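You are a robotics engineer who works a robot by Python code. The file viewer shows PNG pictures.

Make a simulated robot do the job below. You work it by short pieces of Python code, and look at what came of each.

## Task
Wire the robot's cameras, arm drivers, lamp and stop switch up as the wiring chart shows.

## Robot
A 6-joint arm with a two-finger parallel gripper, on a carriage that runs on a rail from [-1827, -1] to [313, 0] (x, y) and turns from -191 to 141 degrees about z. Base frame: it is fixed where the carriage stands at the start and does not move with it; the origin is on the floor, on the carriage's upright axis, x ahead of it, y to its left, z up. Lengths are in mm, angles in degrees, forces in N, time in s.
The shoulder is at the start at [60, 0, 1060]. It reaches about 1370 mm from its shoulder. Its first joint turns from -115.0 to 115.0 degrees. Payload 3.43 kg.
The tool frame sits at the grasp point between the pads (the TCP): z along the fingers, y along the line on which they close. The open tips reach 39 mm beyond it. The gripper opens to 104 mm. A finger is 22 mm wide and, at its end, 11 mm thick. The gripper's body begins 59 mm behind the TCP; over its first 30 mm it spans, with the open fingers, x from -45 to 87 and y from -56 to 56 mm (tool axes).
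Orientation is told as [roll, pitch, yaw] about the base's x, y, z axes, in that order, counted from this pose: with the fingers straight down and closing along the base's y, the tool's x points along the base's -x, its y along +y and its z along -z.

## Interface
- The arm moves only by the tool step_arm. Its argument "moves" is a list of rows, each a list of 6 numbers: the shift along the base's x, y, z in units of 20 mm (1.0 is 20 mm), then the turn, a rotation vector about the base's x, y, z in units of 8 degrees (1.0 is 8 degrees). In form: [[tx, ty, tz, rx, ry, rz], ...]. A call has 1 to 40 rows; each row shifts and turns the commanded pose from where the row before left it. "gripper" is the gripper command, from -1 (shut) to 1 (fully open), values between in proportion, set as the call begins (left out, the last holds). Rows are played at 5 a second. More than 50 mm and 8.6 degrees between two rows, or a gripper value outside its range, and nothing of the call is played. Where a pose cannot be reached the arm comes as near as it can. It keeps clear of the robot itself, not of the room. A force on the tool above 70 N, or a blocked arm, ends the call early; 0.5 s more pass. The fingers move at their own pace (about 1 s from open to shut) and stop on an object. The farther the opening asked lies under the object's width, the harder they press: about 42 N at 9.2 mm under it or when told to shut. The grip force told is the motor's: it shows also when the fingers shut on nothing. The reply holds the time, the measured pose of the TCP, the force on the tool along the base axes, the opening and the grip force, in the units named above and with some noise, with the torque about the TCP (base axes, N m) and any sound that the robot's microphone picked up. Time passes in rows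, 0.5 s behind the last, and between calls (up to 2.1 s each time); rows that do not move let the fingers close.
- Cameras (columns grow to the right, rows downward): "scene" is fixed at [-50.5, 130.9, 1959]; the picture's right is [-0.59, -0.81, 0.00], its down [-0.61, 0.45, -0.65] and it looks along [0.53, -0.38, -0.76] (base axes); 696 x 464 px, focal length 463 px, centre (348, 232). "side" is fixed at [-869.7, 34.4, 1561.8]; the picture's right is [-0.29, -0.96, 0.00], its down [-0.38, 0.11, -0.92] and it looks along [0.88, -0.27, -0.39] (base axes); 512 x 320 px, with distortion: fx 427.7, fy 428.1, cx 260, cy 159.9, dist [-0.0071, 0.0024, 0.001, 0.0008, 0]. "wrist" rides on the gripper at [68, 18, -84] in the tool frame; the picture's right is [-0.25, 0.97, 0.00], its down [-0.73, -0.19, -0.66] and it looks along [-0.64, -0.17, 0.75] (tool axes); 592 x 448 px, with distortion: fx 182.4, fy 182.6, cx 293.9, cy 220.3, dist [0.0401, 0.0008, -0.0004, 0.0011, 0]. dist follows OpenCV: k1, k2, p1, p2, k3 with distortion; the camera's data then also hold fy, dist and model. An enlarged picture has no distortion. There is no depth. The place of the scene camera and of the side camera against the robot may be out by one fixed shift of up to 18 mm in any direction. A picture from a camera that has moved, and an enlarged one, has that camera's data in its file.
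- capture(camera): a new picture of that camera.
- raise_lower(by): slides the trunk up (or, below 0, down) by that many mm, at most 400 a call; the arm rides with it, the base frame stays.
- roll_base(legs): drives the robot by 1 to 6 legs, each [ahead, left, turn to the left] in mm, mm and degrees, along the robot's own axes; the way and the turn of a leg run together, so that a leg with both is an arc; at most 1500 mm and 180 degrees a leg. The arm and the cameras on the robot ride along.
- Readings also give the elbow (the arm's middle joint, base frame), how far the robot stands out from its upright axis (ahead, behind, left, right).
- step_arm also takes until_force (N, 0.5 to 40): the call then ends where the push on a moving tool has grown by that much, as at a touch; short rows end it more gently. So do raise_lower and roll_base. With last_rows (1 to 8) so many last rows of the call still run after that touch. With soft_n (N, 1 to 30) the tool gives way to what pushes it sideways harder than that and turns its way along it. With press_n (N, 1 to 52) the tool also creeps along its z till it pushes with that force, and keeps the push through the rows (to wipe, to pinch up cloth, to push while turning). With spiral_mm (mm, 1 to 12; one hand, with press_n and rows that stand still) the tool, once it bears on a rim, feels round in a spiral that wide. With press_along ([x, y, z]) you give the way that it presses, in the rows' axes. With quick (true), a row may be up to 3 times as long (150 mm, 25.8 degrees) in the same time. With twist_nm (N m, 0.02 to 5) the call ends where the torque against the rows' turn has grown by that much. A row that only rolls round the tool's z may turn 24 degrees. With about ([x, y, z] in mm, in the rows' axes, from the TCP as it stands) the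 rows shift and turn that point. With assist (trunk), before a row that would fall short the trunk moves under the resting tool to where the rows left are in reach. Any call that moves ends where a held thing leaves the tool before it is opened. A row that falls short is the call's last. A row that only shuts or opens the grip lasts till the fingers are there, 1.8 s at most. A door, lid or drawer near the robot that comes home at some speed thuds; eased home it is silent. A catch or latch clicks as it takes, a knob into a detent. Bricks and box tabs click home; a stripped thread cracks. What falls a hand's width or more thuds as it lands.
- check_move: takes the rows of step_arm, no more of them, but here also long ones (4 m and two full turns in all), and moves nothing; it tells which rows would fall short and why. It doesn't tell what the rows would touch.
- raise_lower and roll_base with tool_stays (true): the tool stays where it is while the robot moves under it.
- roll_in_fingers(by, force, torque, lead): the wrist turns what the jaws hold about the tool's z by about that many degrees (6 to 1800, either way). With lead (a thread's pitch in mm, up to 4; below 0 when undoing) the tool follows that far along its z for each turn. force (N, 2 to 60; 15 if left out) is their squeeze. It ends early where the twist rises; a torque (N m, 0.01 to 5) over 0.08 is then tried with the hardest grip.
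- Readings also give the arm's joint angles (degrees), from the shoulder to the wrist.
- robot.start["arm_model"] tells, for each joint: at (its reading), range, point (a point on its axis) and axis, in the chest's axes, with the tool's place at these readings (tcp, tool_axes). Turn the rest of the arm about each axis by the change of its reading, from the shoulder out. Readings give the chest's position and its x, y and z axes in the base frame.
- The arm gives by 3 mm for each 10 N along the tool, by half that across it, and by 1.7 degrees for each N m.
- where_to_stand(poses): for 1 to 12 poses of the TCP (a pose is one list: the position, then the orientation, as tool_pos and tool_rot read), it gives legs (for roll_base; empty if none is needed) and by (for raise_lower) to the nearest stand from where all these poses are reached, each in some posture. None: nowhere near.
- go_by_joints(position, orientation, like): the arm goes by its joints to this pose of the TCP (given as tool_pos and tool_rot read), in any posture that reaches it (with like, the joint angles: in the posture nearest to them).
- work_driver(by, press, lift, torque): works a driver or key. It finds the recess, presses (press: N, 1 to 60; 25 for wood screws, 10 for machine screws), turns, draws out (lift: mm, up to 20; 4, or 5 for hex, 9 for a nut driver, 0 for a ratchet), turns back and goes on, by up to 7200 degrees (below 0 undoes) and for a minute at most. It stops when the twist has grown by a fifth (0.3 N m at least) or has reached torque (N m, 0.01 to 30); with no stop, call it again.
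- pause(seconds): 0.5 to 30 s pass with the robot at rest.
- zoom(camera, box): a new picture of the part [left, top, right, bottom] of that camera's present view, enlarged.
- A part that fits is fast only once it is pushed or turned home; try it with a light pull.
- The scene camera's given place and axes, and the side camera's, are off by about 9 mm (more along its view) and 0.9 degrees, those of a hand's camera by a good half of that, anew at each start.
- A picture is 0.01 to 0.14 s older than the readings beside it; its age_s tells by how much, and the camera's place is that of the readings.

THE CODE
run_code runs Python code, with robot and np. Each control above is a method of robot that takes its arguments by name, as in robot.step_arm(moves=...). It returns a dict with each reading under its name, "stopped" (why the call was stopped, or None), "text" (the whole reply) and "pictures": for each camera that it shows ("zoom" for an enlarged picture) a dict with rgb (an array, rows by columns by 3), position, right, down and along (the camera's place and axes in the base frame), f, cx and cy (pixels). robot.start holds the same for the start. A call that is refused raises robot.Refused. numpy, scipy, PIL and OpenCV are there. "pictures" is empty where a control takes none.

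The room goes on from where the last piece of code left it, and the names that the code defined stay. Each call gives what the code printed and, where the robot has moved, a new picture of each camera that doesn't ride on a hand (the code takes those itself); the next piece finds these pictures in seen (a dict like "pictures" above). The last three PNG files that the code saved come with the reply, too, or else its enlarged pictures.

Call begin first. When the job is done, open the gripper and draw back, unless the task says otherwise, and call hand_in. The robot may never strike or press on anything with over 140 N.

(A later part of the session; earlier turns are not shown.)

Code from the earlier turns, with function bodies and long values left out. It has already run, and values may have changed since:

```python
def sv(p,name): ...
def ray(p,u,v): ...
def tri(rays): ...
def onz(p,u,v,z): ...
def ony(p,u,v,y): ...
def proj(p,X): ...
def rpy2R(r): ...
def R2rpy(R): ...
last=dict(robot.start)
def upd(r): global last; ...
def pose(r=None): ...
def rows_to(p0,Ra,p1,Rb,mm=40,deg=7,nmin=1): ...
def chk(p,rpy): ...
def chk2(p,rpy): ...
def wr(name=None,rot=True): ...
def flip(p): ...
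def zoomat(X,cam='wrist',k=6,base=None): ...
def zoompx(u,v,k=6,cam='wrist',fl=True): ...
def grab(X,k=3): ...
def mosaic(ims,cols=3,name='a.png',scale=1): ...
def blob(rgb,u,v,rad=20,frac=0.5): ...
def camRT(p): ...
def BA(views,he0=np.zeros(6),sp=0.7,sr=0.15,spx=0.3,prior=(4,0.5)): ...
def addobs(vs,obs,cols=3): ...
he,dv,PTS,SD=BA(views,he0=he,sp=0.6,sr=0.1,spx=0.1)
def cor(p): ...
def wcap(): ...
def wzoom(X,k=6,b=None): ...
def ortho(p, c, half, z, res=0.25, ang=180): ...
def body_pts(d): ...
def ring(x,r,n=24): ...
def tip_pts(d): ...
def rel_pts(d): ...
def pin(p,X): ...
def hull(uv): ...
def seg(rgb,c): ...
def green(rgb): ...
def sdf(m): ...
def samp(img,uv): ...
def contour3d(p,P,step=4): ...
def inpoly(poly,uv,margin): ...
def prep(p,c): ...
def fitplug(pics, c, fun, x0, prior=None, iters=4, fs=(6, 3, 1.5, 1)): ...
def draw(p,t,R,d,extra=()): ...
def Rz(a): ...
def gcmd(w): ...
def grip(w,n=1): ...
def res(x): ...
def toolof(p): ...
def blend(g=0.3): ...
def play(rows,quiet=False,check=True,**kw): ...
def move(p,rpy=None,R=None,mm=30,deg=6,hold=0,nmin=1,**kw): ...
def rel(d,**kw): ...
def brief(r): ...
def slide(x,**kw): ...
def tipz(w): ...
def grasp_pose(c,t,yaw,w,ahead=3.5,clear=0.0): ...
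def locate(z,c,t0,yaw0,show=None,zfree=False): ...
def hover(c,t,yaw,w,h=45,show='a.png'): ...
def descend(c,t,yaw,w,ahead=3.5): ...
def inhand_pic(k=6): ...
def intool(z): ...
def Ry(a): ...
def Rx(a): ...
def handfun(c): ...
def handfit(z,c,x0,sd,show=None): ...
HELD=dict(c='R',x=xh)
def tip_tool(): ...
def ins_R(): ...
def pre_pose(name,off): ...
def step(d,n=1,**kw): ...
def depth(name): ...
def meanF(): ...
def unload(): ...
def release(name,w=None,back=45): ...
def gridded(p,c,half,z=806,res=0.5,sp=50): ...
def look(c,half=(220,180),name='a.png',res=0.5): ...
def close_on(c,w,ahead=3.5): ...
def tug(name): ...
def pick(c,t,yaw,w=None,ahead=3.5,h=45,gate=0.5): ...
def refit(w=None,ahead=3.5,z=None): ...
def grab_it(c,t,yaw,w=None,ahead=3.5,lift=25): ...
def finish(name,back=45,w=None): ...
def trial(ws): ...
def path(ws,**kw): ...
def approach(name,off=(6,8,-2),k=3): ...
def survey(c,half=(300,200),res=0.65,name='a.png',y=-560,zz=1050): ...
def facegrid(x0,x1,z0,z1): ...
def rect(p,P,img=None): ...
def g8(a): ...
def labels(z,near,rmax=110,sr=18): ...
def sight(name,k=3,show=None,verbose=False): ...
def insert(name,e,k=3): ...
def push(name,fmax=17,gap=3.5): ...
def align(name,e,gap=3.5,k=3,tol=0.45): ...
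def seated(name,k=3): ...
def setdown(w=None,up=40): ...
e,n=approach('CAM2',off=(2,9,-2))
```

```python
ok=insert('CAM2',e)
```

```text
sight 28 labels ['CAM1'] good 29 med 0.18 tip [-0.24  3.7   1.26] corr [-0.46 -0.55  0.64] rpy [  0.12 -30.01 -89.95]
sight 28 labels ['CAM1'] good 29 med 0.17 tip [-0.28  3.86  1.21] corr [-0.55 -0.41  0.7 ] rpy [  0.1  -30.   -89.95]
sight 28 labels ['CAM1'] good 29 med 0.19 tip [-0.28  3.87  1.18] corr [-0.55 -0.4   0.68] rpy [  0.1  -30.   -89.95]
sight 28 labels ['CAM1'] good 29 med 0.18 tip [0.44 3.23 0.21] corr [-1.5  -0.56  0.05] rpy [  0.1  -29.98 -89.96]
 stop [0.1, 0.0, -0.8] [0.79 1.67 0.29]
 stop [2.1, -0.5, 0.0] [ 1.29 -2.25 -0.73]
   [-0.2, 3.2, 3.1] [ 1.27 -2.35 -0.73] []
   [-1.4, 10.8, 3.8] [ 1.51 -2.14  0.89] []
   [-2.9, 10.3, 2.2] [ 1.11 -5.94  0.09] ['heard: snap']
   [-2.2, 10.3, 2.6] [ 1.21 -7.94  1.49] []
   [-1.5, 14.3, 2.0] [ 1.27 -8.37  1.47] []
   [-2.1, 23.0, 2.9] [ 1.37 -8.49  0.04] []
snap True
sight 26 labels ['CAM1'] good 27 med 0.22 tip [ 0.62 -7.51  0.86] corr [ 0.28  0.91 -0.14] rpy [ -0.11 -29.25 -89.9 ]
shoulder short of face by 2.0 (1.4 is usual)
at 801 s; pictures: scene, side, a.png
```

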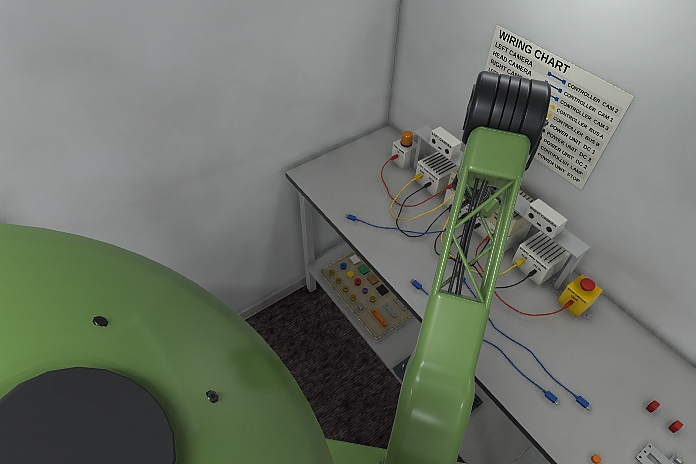

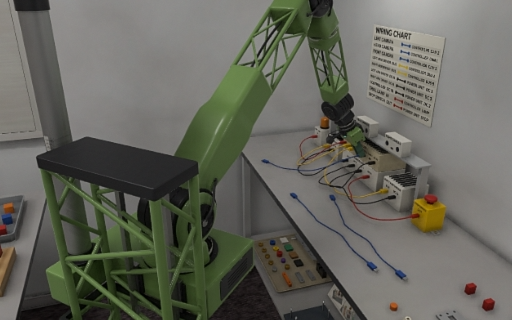

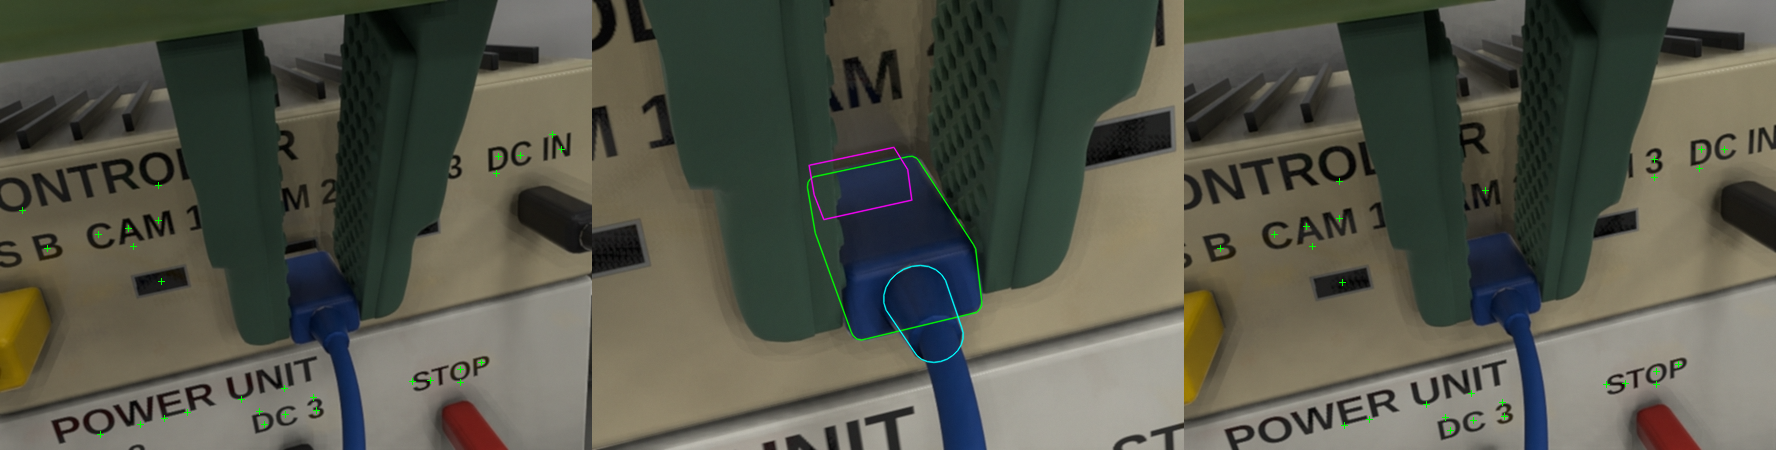

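```python
if finish('CAM2',w=22):
    rel([0,50,50],quiet=True)
    b=survey((700,-590),half=(240,150),res=0.6,name='b.png',y=-510)
    z=zoomat(PTS['RCAM']+[0,0,10],'scene',12);z2=zoomat(PTS['RCAM']+[0,0,10],'side',12)
    mosaic([z['rgb'],z2['rgb']],cols=2,name='c.png')
```

```text
pull -4.0 N, moved 1.2
reseat [-1.69  4.    2.67] [ 1.21 -7.32  1.21]
F [-0.06  0.48 -0.18]
t=814 pos=[455.7, -760.8, 976.2] rot=[0.0, -29.9, -90.1] F=[-0.1, 0.6, -1.0] T=[0.03, -0.01, 0.0] w=21.3 g=0.0
at 818 s; pictures: scene, side, f.png, b.png, c.png
```

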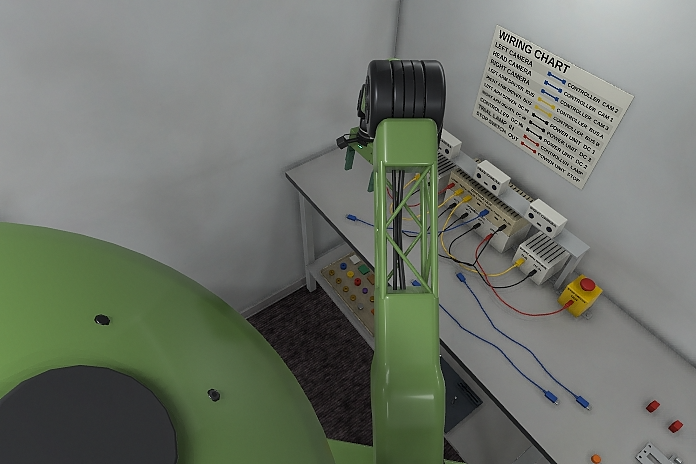

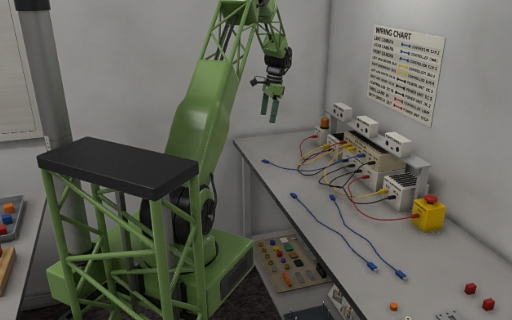

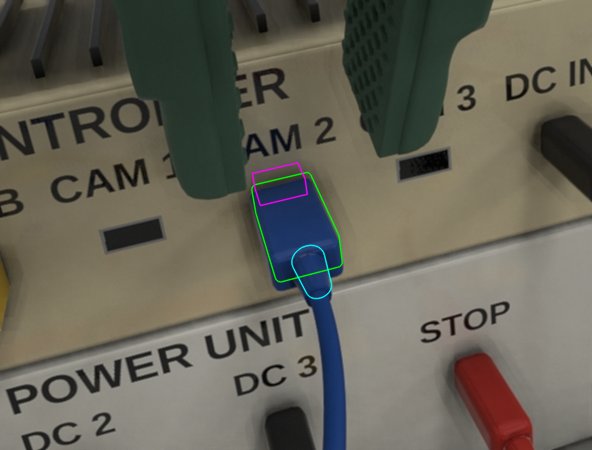

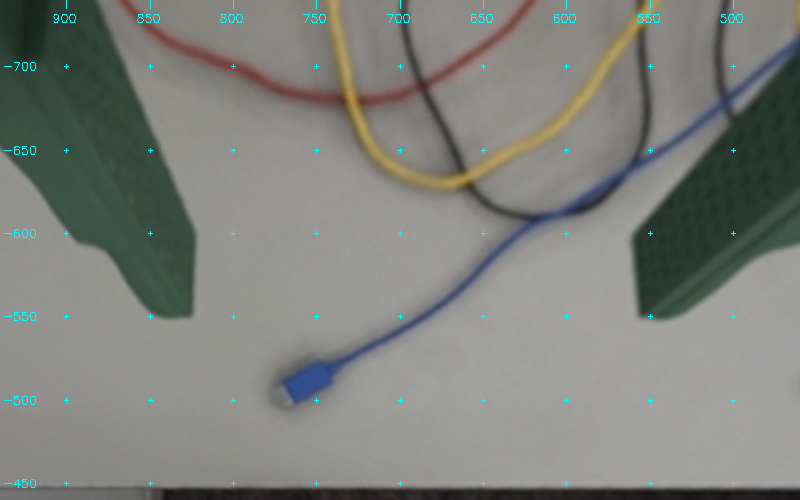

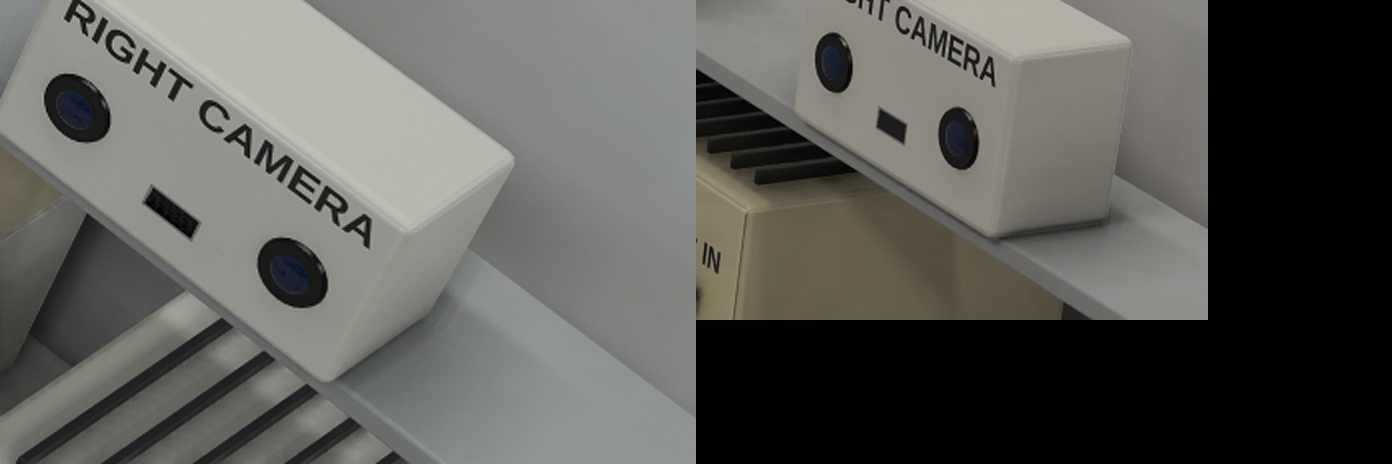

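```python
path([([710,-520,990],[0,-5,-20]),([730,-524,920],[0,-20,20]),([735,-522,900],[0,-30,28])],gripper=gcmd(22))
ok=pick('B',[768,-504,806],28,w=22,ahead=4);print(last['joint angles'])
```

```text
t=823 pos=[735.7, -521.8, 899.7] rot=[-0.3, -29.8, 28.1] F=[-0.6, 0.4, 0.4] T=[-0.02, -0.01, -0.02] w=22.3 g=0.1
joints [-6.7, 51.4, 0.0, 97.7, 59.1, 32.1, -118.3]
t=824 pos=[745.3, -514.6, 870.7] rot=[-0.2, -29.9, 28.0] F=[0.5, -0.1, 0.6] T=[0.01, -0.02, -0.01] w=22.3 g=0.0
plug B [ 766.95 -502.68   29.63] med 0.76 inl 0.95
t=827 pos=[744.9, -515.8, 827.4] rot=[0.0, -30.4, 29.7] F=[1.1, -0.2, 0.1] T=[0.02, 0.01, -0.01] w=21.6 g=0.0 | stopped in row 13: the force on the tool changed by as much as was asked; the commanded pose now lies on the r
low corner z 801.1
t=828 pos=[745.0, -515.7, 827.3] rot=[0.0, -30.4, 29.7] F=[-0.1, -0.3, 0.4] T=[-0.02, 0.0, -0.03] w=15.7 g=41.8 | mean force: [-0.04, -0.02, -0.06]
t=829 pos=[745.9, -515.3, 851.4] rot=[0.1, -30.1, 29.7] F=[0.1, 0.3, -0.4] T=[-0.02, -0.02, -0.02] w=15.7 g=41.9
in hand [ 24.7    0.06 -21.72   0.1    0.01  -0.08] med 0.95 inl 0.79
[-7.3, 55.1, 0.0, 96.6, 62.4, 31.8, -123.2]
at 829 s; pictures: scene, side, h.png
```

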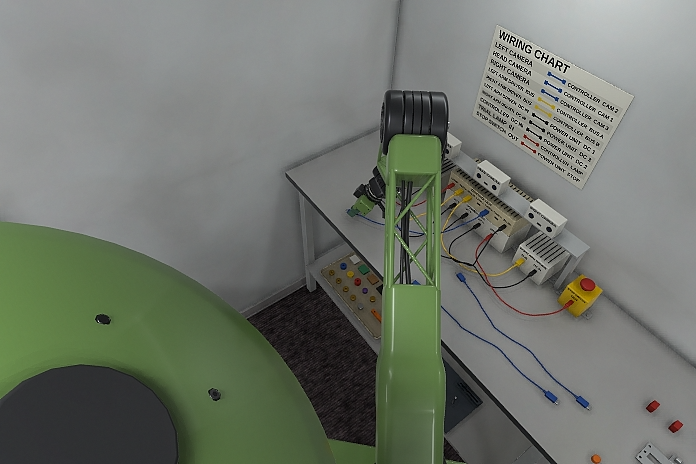

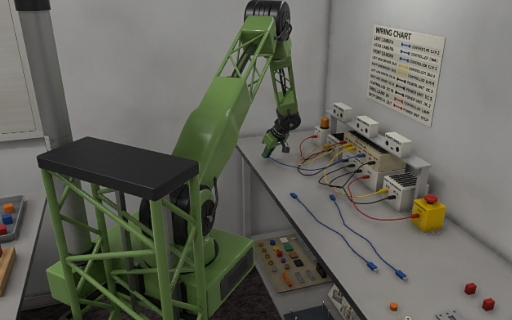

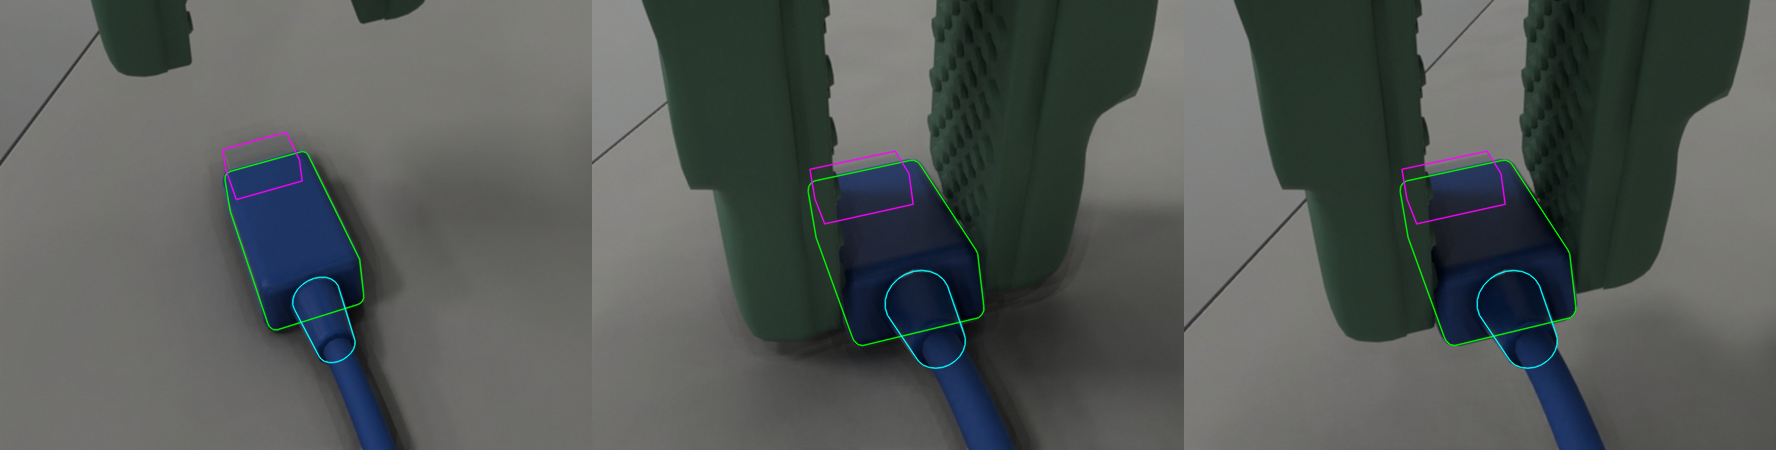

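```python
path([([725,-550,905],[0,-12,15]),([710,-610,980],[0,-8,-40]),([700,-670,1030],[0,-12,-85]),([695,-715,1028],[0,-30,-90])],mm=20)
e,n=approach('LCAM',off=(4,9,-3))
```

```text
t=835 pos=[695.2, -713.9, 1027.9] rot=[0.2, -29.8, -89.8] F=[-0.5, 0.2, 1.0] T=[-0.01, 0.0, -0.02] w=15.7 g=42.2
joints [-7.0, 47.6, 0.0, 85.4, -42.3, 34.8, 84.1]
t=837 pos=[695.3, -767.3, 1022.6] rot=[0.5, -30.4, -89.9] F=[0.0, 0.2, 0.6] T=[0.02, 0.04, -0.03] w=15.7 g=41.4
in hand [ 24.57   0.05 -21.65  -0.07   0.01  -0.4 ] med 0.70 inl 0.79
sight 3 labels [] good 3 med 0.10 tip [ 4.1   9.28 -4.53] corr [-0.79 -0.45 -0.6 ] rpy [  0.33 -30.33 -89.9 ]
at 837 s; pictures: scene, side, a.png
```

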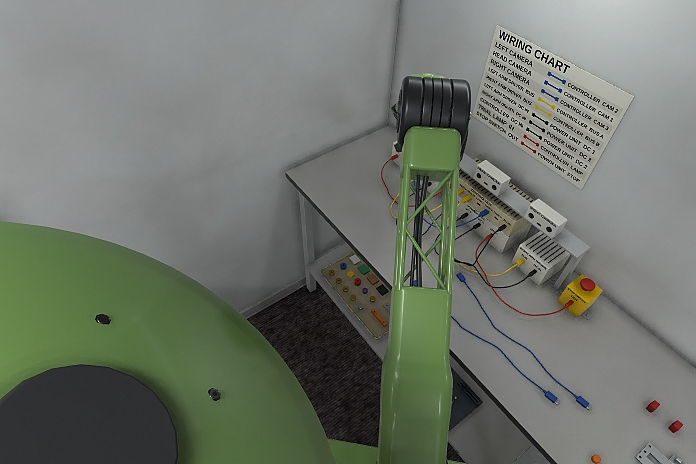

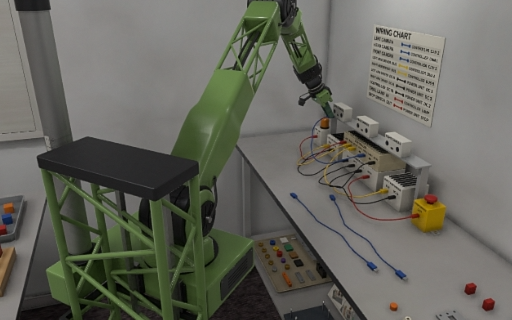

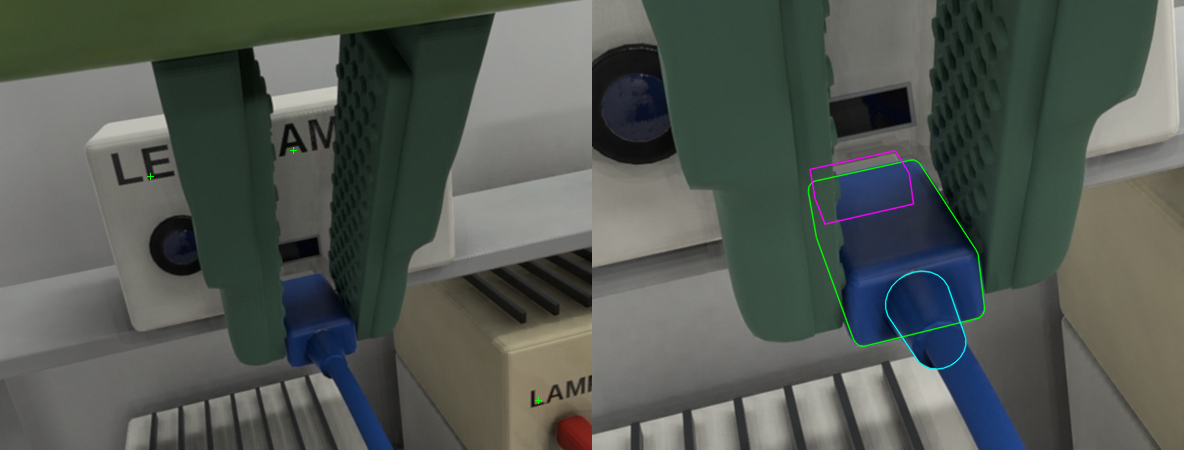

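```python
AIM=np.array([0.3,0,0.85])
ok=insert('LCAM',e)
```

```text
sight 3 labels [] good 3 med 0.06 tip [0.01 3.64 1.93] corr [ 0.36 -0.02 -0.09] rpy [  0.33 -30.39 -89.88]
sight 3 labels [] good 3 med 0.06 tip [0.12 3.81 1.59] corr [0.34 0.05 0.06] rpy [  0.32 -30.39 -89.9 ]
sight 4 labels [] good 4 med 0.13 tip [0.96 3.21 0.68] corr [-0.63 -0.64 -0.57] rpy [  0.28 -30.31 -89.86]
sight 3 labels [] good 3 med 0.06 tip [0.26 3.77 0.38] corr [-0.79 -0.11 -0.04] rpy [  0.29 -30.38 -89.89]
 stop [1.4, 0.9, 0.2] [ 0.36 -2.45  0.97]
   [0.7, 6.2, 1.0] [ 0.43 -2.42  0.91] []
   [0.3, 8.3, -0.6] [ 0.73 -2.24  0.79] []
   [-0.2, 13.1, -1.1] [-0.04 -4.1   0.63] []
   [0.1, 9.0, 0.3] [ 0.27 -6.94  0.59] ['heard: snap']
   [-3.6, 14.5, -1.6] [ 1.07 -7.66  0.27] []
   [-3.3, 19.4, -2.7] [ 1.01 -7.83  0.41] []
snap True
sight 4 labels [] good 4 med 0.14 tip [ 0.23 -7.43  0.81] corr [-0.27  0.24 -0.01] rpy [ -0.29 -29.73 -89.81]
shoulder short of face by 2.1 (1.4 is usual)
at 847 s; pictures: scene, side, a.png
```

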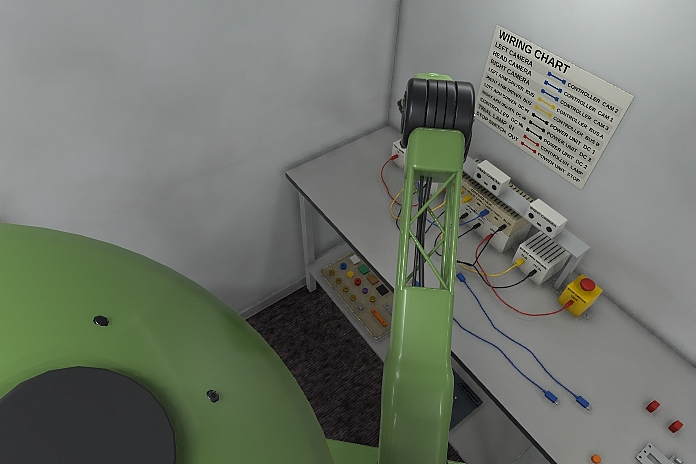

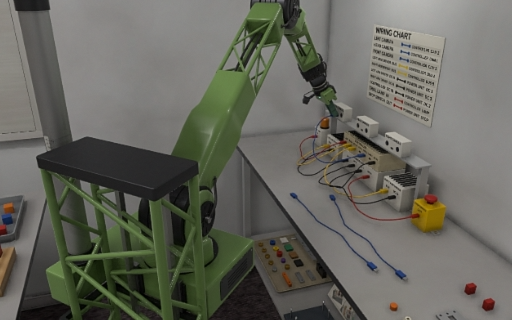

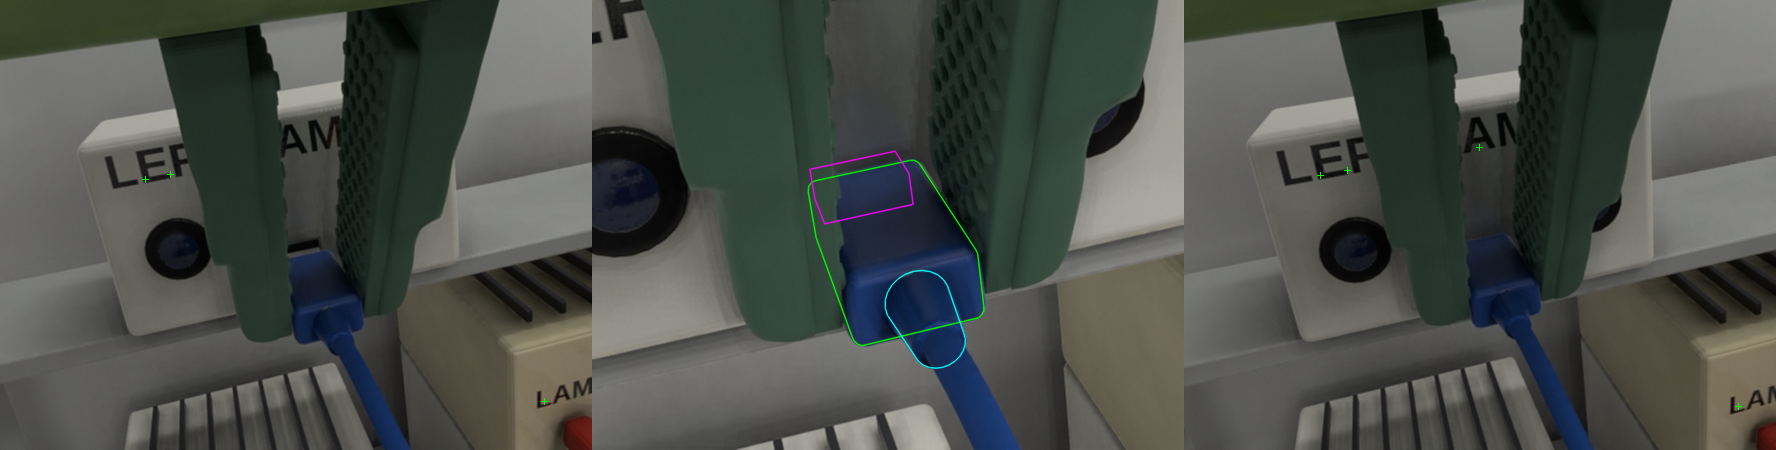

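```python
if finish('LCAM',w=22):
    rel([0,80,30],quiet=True)
    move([640,-560,1060],[0,10,-90],gripper=1)
    slide(-330)
    b=survey((330,-620),half=(240,170),res=0.5,name='b.png',y=-540,zz=1030)
    sv(zoomat([450,-700,880],'scene',3.2),'c.png')
```

```text
pull -4.3 N, moved 0.1
reseat [-0.98  4.61 -0.48] [ 1.03 -7.75  0.37]
F [ 0.46  0.38 -0.01]
t=859 pos=[693.2, -761.1, 1066.6] rot=[-0.1, -30.7, -89.7] F=[-0.3, -0.5, -0.1] T=[-0.01, 0.03, 0.03] w=21.4 g=0.0
t=862 pos=[640.8, -559.7, 1062.3] rot=[0.2, 10.2, -90.0] F=[0.0, 0.6, -0.3] T=[0.02, 0.0, 0.01] w=104.2 g=0.1
t=864 pos=[369.1, -560.1, 1060.2] rot=[0.2, 10.2, -89.9] F=[-0.2, -0.1, 0.4] T=[0.01, 0.0, 0.02] w=104.2 g=0.0
[-332.4, -3.6, -45.3] [-332.9, 0.1, 1063.7]
at 865 s; pictures: scene, side, f.png, b.png, c.png
```

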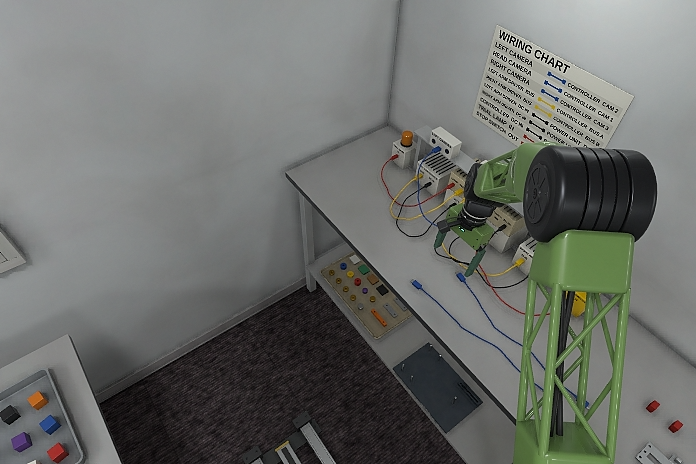

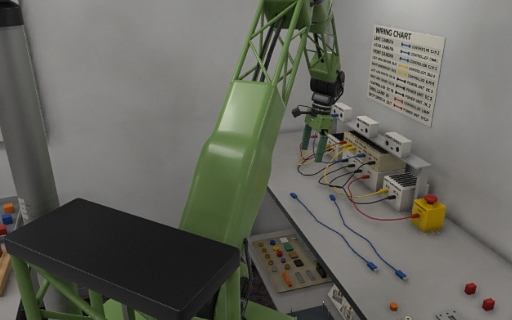

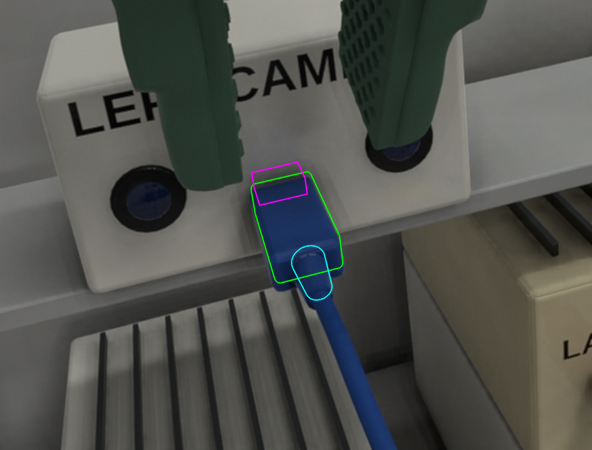

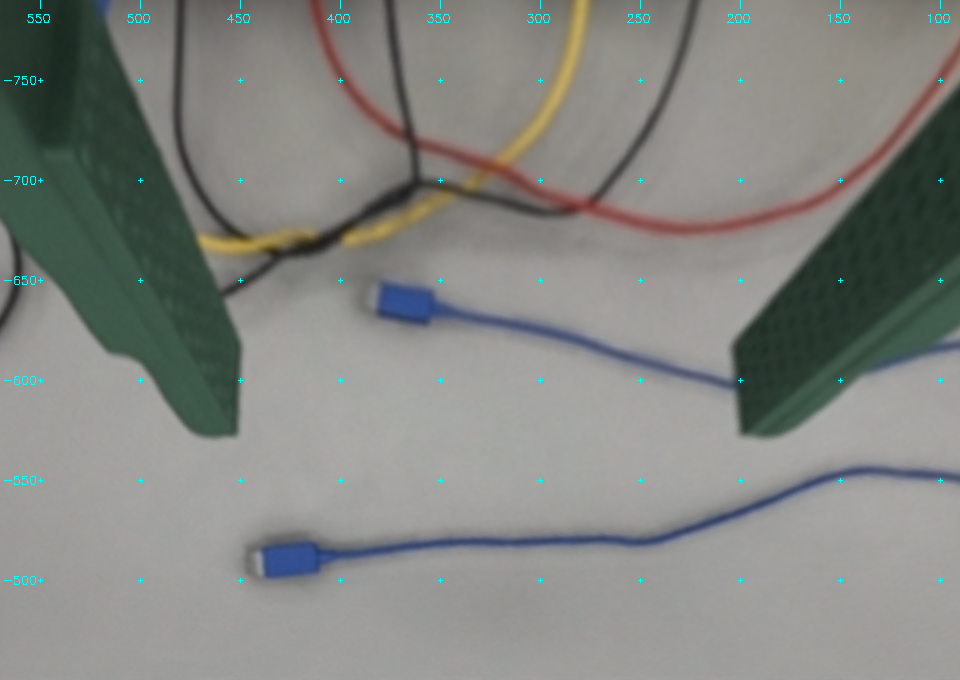

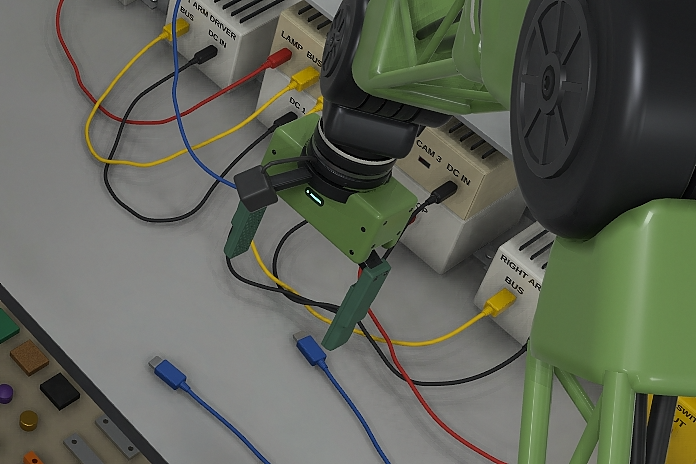

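```python
path([([320,-600,990],[0,-5,-25]),([335,-625,930],[0,-15,-8]),([345,-632,905],[0,-30,-8])],gripper=gcmd(22))
ok=pick('B',[380,-640,806],-9,w=22,ahead=4);print(last['joint angles'])
```

```text
t=870 pos=[343.8, -630.2, 906.4] rot=[-0.1, -30.1, -8.1] F=[-0.6, 0.0, 0.1] T=[-0.01, 0.01, 0.0] w=21.4 g=0.0
joints [2.0, 48.0, 0.0, 107.3, 88.5, 18.4, -123.6]
t=871 pos=[356.3, -635.7, 872.4] rot=[0.0, -30.1, -8.9] F=[1.0, 0.3, 0.0] T=[0.0, 0.01, 0.02] w=21.4 g=0.0
plug B [ 379.23 -639.86   -9.81] med 0.77 inl 0.98
t=875 pos=[354.6, -634.3, 827.4] rot=[0.0, -30.1, -9.9] F=[0.0, -0.2, -0.1] T=[-0.01, 0.0, 0.04] w=21.4 g=0.1 | stopped in row 12: the force on the tool changed by as much as was asked; the commanded pose now lies on the r
low corner z 801.1
t=876 pos=[355.6, -636.3, 825.8] rot=[0.0, -30.1, -9.9] F=[-0.2, -1.2, 0.2] T=[0.02, 0.01, 0.0] w=16.1 g=42.4 | mean force: [-0.12, -0.01, 0.29]
t=876 pos=[355.3, -635.8, 851.3] rot=[0.0, -30.0, -9.9] F=[0.5, -0.4, -1.1] T=[-0.02, -0.02, 0.0] w=16.1 g=42.0
in hand [ 24.67   0.05 -21.7    0.04   0.     0.04] med 1.29 inl 0.73
[1.4, 52.4, 0.0, 106.0, 100.1, 17.7, -133.5]
at 876 s; pictures: scene, side, h.png
```

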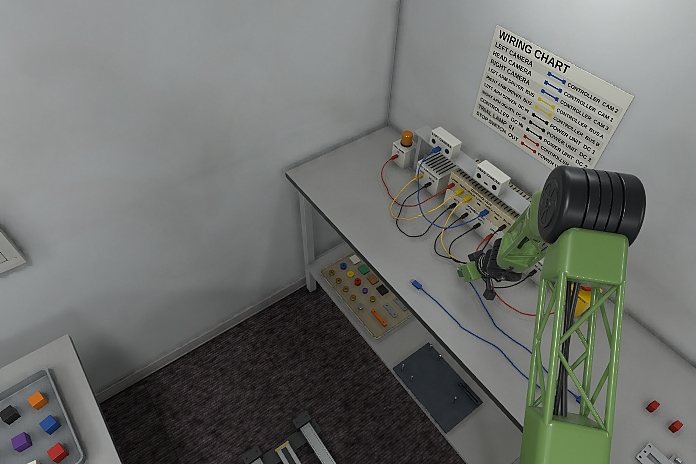

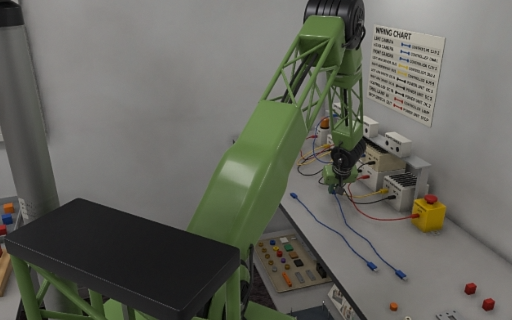

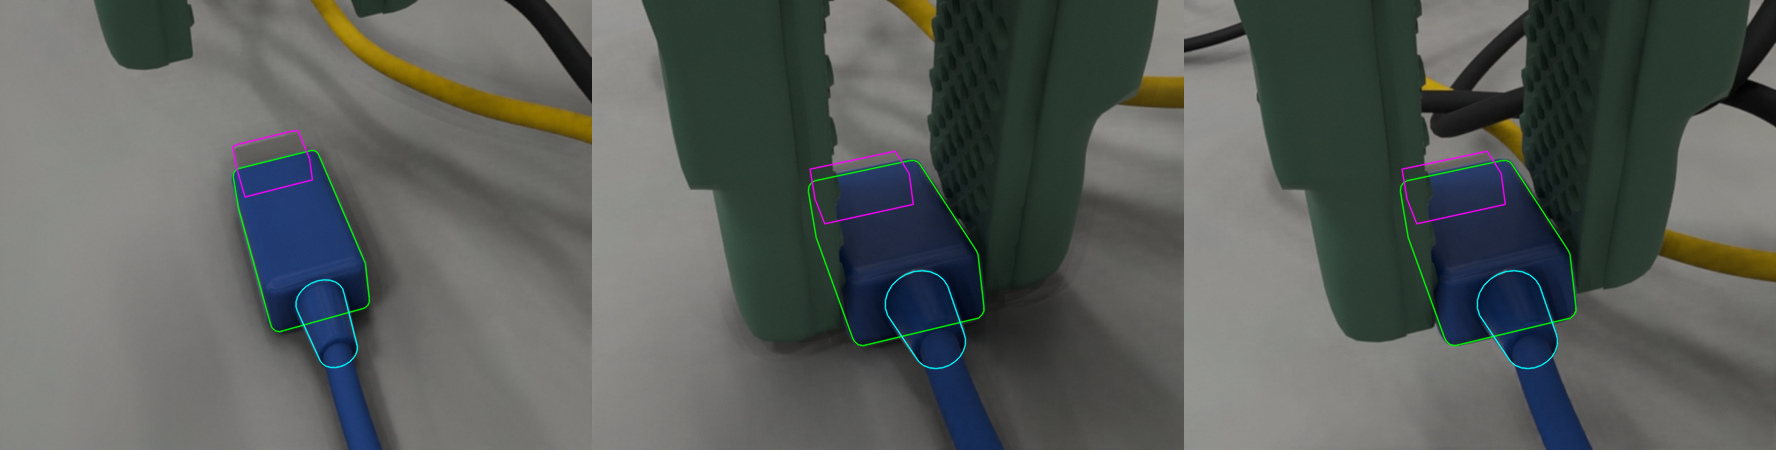

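```python
path([([355,-615,900],[0,-15,-5]),([410,-610,955],[0,-8,-35]),([425,-660,968],[0,-12,-85]),([419,-715,962],[0,-30,-90])],mm=18)
e,n=approach('CAM3',off=(0.5,9,-1))
if n>=3: ok=insert('CAM3',e)
```

```text
t=882 pos=[419.5, -715.3, 961.0] rot=[0.0, -30.2, -90.1] F=[0.6, 0.4, -0.1] T=[0.0, -0.01, -0.01] w=16.1 g=41.9
joints [-6.8, 51.2, 0.0, 87.0, -48.8, 31.5, 91.7]
t=883 pos=[421.2, -766.7, 934.2] rot=[0.0, -30.1, -90.1] F=[-0.8, 0.2, -0.1] T=[0.04, 0.01, 0.02] w=16.1 g=42.1
in hand [ 24.54   0.08 -21.83   0.66   0.01  -0.05] med 1.97 inl 0.51
sight 13 labels ['CAM1'] good 14 med 0.13 tip [ 1.15  8.92 -1.97] corr [ 0.44 -0.7  -0.46] rpy [  0.01 -30.11 -90.13]
sight 12 labels ['CAM1'] good 13 med 0.13 tip [0.43 3.31 1.15] corr [ 0.25 -0.69 -0.16] rpy [  0.07 -30.12 -90.16]
 stop [0.9, 1.1, 0.1] [ 0.03 -1.05  0.81]
 stop [0.4, 0.9, -1.3] [-0.43 -1.94  0.04]
   [0.6, 6.8, -0.7] [-0.34 -1.99 -0.03] []
   [0.5, 10.4, -3.6] [-0.35 -3.18  0.3 ] []
   [0.1, 8.3, -3.3] [ 0.25 -6.98  0.6 ] ['heard: snap']
   [-0.1, 12.4, -3.3] [ 1.37 -6.98 -1.  ] []
   [-1.0, 16.9, -3.5] [ 1.44 -7.1  -1.02] []
   [-1.1, 23.0, -4.4] [ 1.31 -7.12 -1.04] []
snap True
sight 11 labels [] good 11 med 0.11 tip [ 0.28 -7.88  0.6 ] corr [-0.08  1.02 -0.21] rpy [ -0.12 -29.07 -90.  ]
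shoulder short of face by 1.6 (1.4 is usual)
at 893 s; pictures: scene, side, a.png
```

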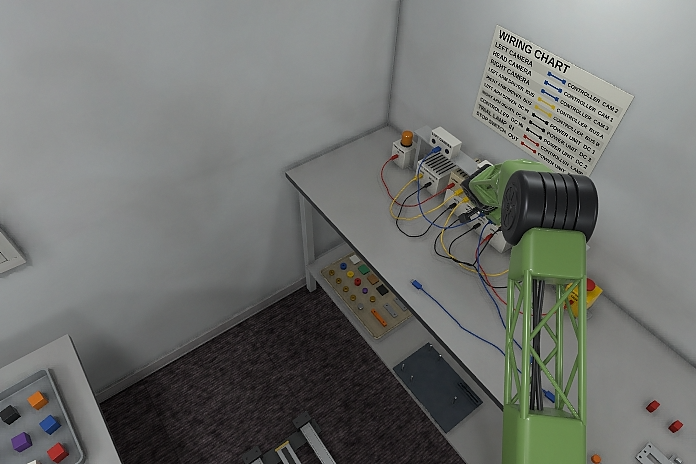

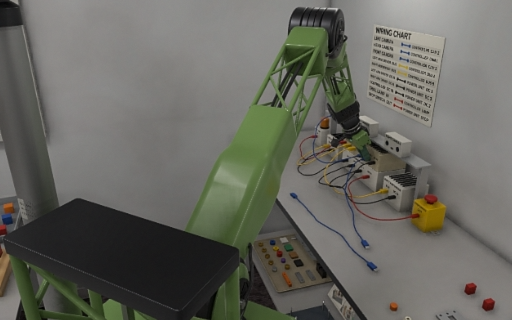

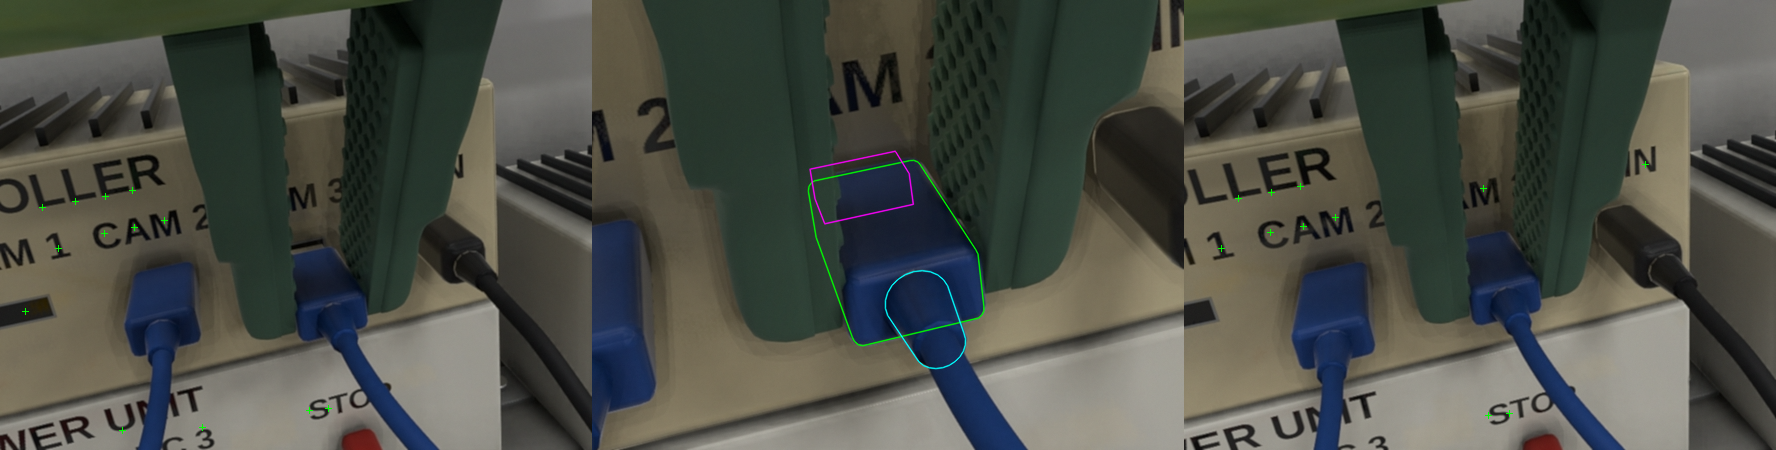

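```python
if finish('CAM3',w=22):
    rel([0,60,50],quiet=True)
    b=survey((110,-610),half=(240,150),res=0.55,name='b.png',y=-540,zz=1030)
```

```text
pull -4.3 N, moved 0.1
reseat [-1.69  4.9  -2.88] [ 1.47 -7.05 -0.99]
F [ 0.3   0.46 -0.62]
t=907 pos=[420.1, -760.6, 977.7] rot=[0.0, -30.0, -89.9] F=[0.5, 0.7, -0.5] T=[0.0, 0.01, 0.05] w=21.6 g=0.1
at 911 s; pictures: scene, side, f.png, b.png
```

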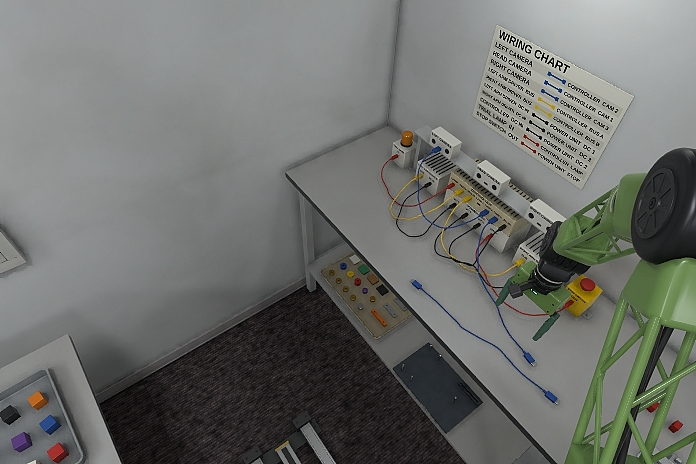

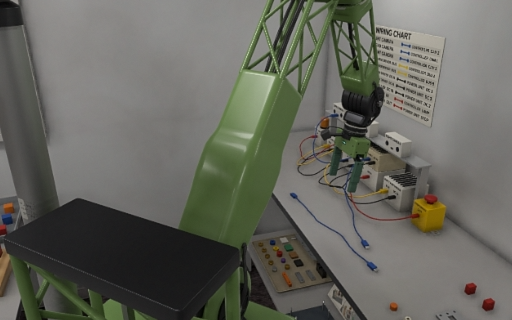

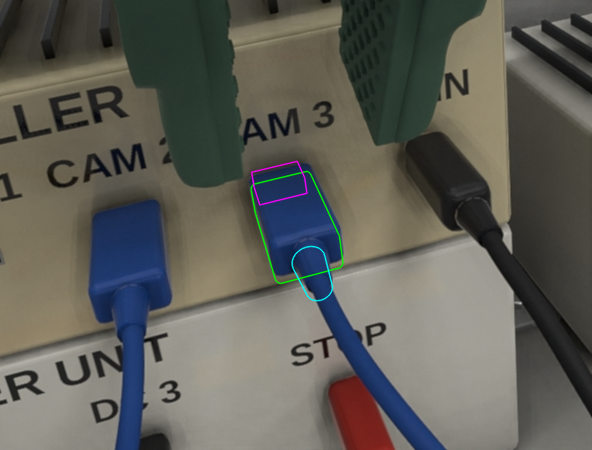

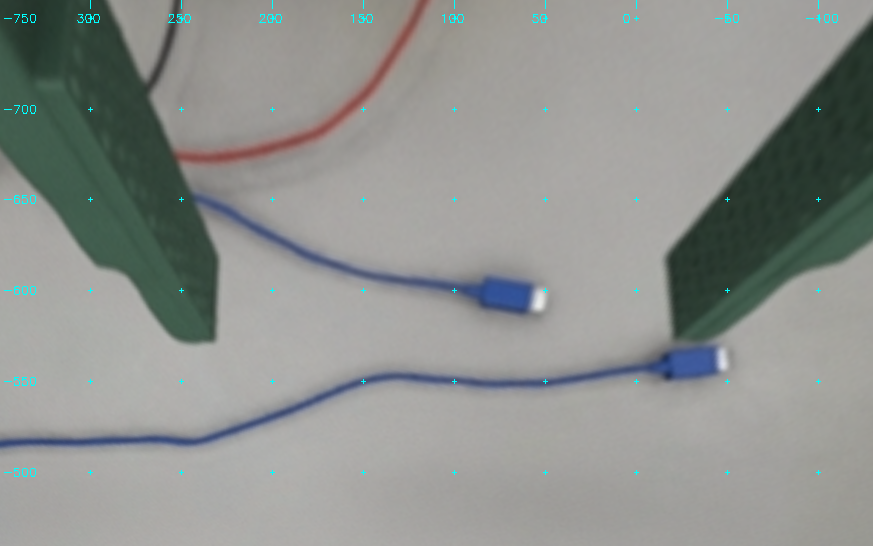

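```python
slide(-380)
path([([110,-590,980],[0,-10,-150]),([100,-600,920],[0,-30,173])],gripper=gcmd(22))
ok=pick('B',[57,-595,806],173,w=22,ahead=4);print(last['joint angles'])
if ok and HELD['x'][0]>22.3:
    path([([130,-600,900],[0,-30,-178]),([220,-620,990],[0,-30,-145]),([285,-675,1030],[0,-30,-100]),([295,-715,1028],[0,-30,-90])],mm=18)
    e,n=approach('RCAM',off=(2,9,-2))
```

```text
t=912 pos=[82.9, -540.9, 1031.0] rot=[-0.1, 9.9, -89.9] F=[-0.5, 0.5, 0.1] T=[0.02, 0.03, 0.01] w=104.1 g=0.1
[-380.1, 1.6, -45.4] [-378.9, -0.4, 1063.3]
t=916 pos=[100.0, -599.6, 918.9] rot=[0.3, -30.0, 172.8] F=[1.2, 0.1, -0.5] T=[0.01, 0.02, -0.02] w=22.7 g=0.1
joints [0.9, 47.4, 0.0, 106.0, -23.6, 52.9, 159.5]
t=917 pos=[80.9, -597.7, 872.2] rot=[0.4, -29.9, 172.8] F=[0.1, -0.1, 0.1] T=[-0.03, 0.0, -0.01] w=22.7 g=0.1
plug B [  57.34 -595.16  171.26] med 1.27 inl 0.74
t=920 pos=[81.6, -597.7, 827.0] rot=[0.1, -30.4, 171.5] F=[-0.3, -0.1, -0.6] T=[-0.02, -0.02, 0.0] w=22.7 g=0.0 | stopped in row 11: the force on the tool changed by as much as was asked; the commanded pose now lies on the r
low corner z 800.7
t=922 pos=[81.6, -597.7, 826.9] rot=[0.2, -30.4, 171.5] F=[0.5, 0.5, -0.4] T=[0.04, -0.02, -0.03] w=15.9 g=41.2 | mean force: [0.19, -0.16, 0.16]
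t=922 pos=[83.9, -597.9, 850.2] rot=[0.1, -30.4, 171.5] F=[-0.5, 0.0, -0.7] T=[0.01, -0.01, -0.03] w=15.9 g=42.1
in hand [ 23.38  -0.01 -21.63   0.04   0.01   0.07] med 1.05 inl 0.69
[2.0, 52.1, 0.0, 107.4, -25.3, 48.0, 162.8]
t=927 pos=[293.3, -716.2, 1026.6] rot=[-0.5, -29.8, -90.3] F=[0.5, 0.0, 0.4] T=[0.02, -0.03, 0.03] w=15.9 g=41.8
joints [-3.5, 43.8, 0.0, 94.8, -48.8, 30.1, 89.1]
t=929 pos=[295.1, -769.1, 1023.9] rot=[0.0, -30.0, -89.9] F=[0.5, 0.0, 0.4] T=[-0.01, 0.0, 0.04] w=15.9 g=41.5
in hand [ 23.27  -0.01 -21.67   0.1    0.01   0.31] med 1.40 inl 0.56
sight 2 labels [] good 2 med 0.21 tip [ 1.81  8.22 -2.98] corr [-0.1  -0.4  -0.05] rpy [ -0.06 -30.07 -90.04]
at 929 s; pictures: scene, side, h.png, a.png
```

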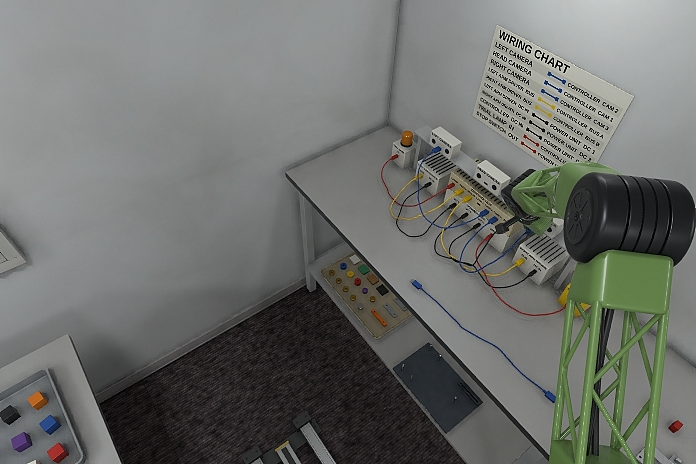

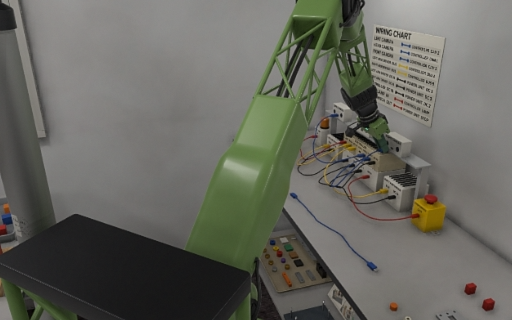

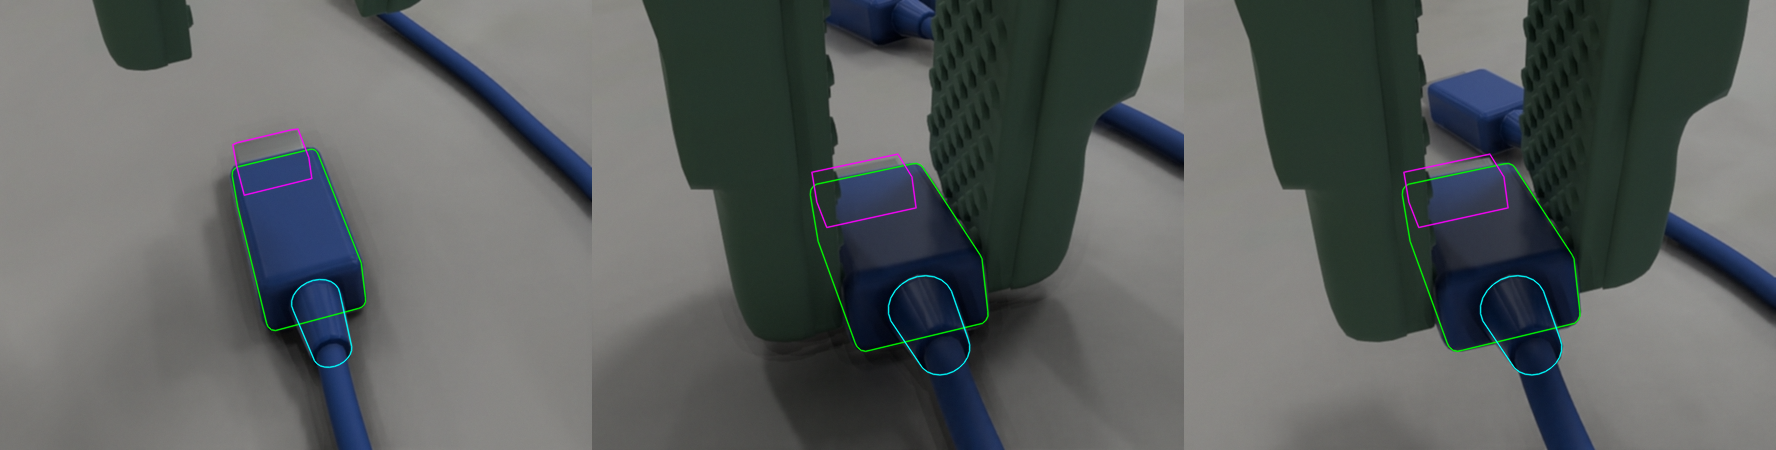

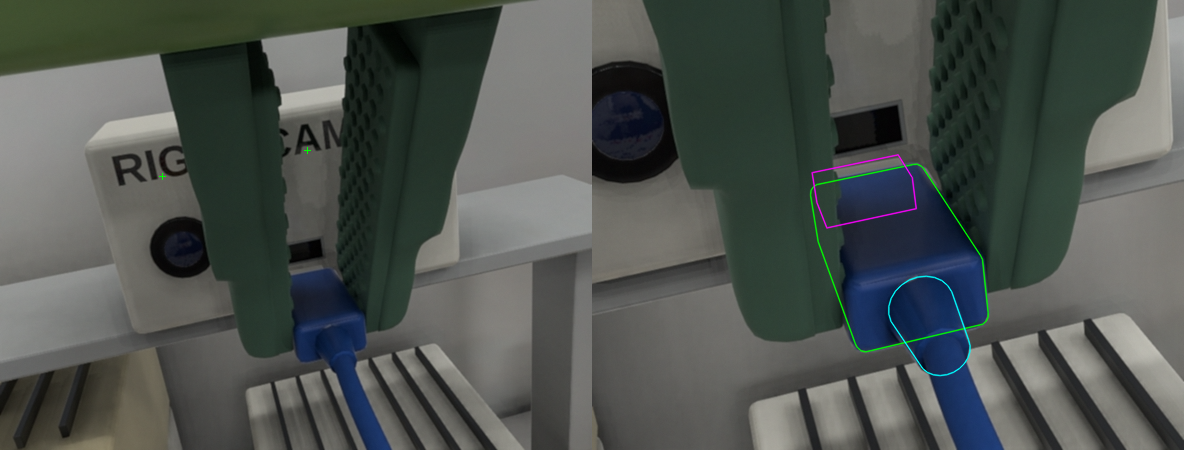

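```python
ok=insert('RCAM',e)
```

```text
sight 2 labels [] good 2 med 0.23 tip [0.35 3.65 1.34] corr [ 0.22 -0.5  -0.64] rpy [ -0.01 -29.95 -90.09]
sight 2 labels [] good 2 med 0.28 tip [0.37 3.67 0.91] corr [ 0.3  -0.58 -0.97] rpy [ -0.04 -29.95 -90.04]
 stop [1.0, 0.1, 0.2] [-0.14 -1.33  2.01]
 stop [2.1, 0.2, 0.5] [ 0.41 -2.92  0.24]
   [1.6, 6.6, -2.3] [ 0.38 -2.92  0.24] []
   [0.5, 10.5, 0.7] [ 0.32 -3.14  0.23] []
   [0.2, 7.6, -2.2] [ 0.89 -6.24  1.23] ['heard: snap']
   [-0.2, 12.9, -2.7] [ 0.32 -9.    0.87] []
   [1.1, 18.2, -3.3] [ 0.32 -9.14  0.93] []
snap True
sight 3 labels [] good 3 med 0.13 tip [-0.21 -8.22  0.49] corr [ 0.12 -0.   -0.86] rpy [ -0.18 -29.09 -89.74]
shoulder short of face by 1.3 (1.4 is usual)
at 940 s; pictures: scene, side, a.png
```

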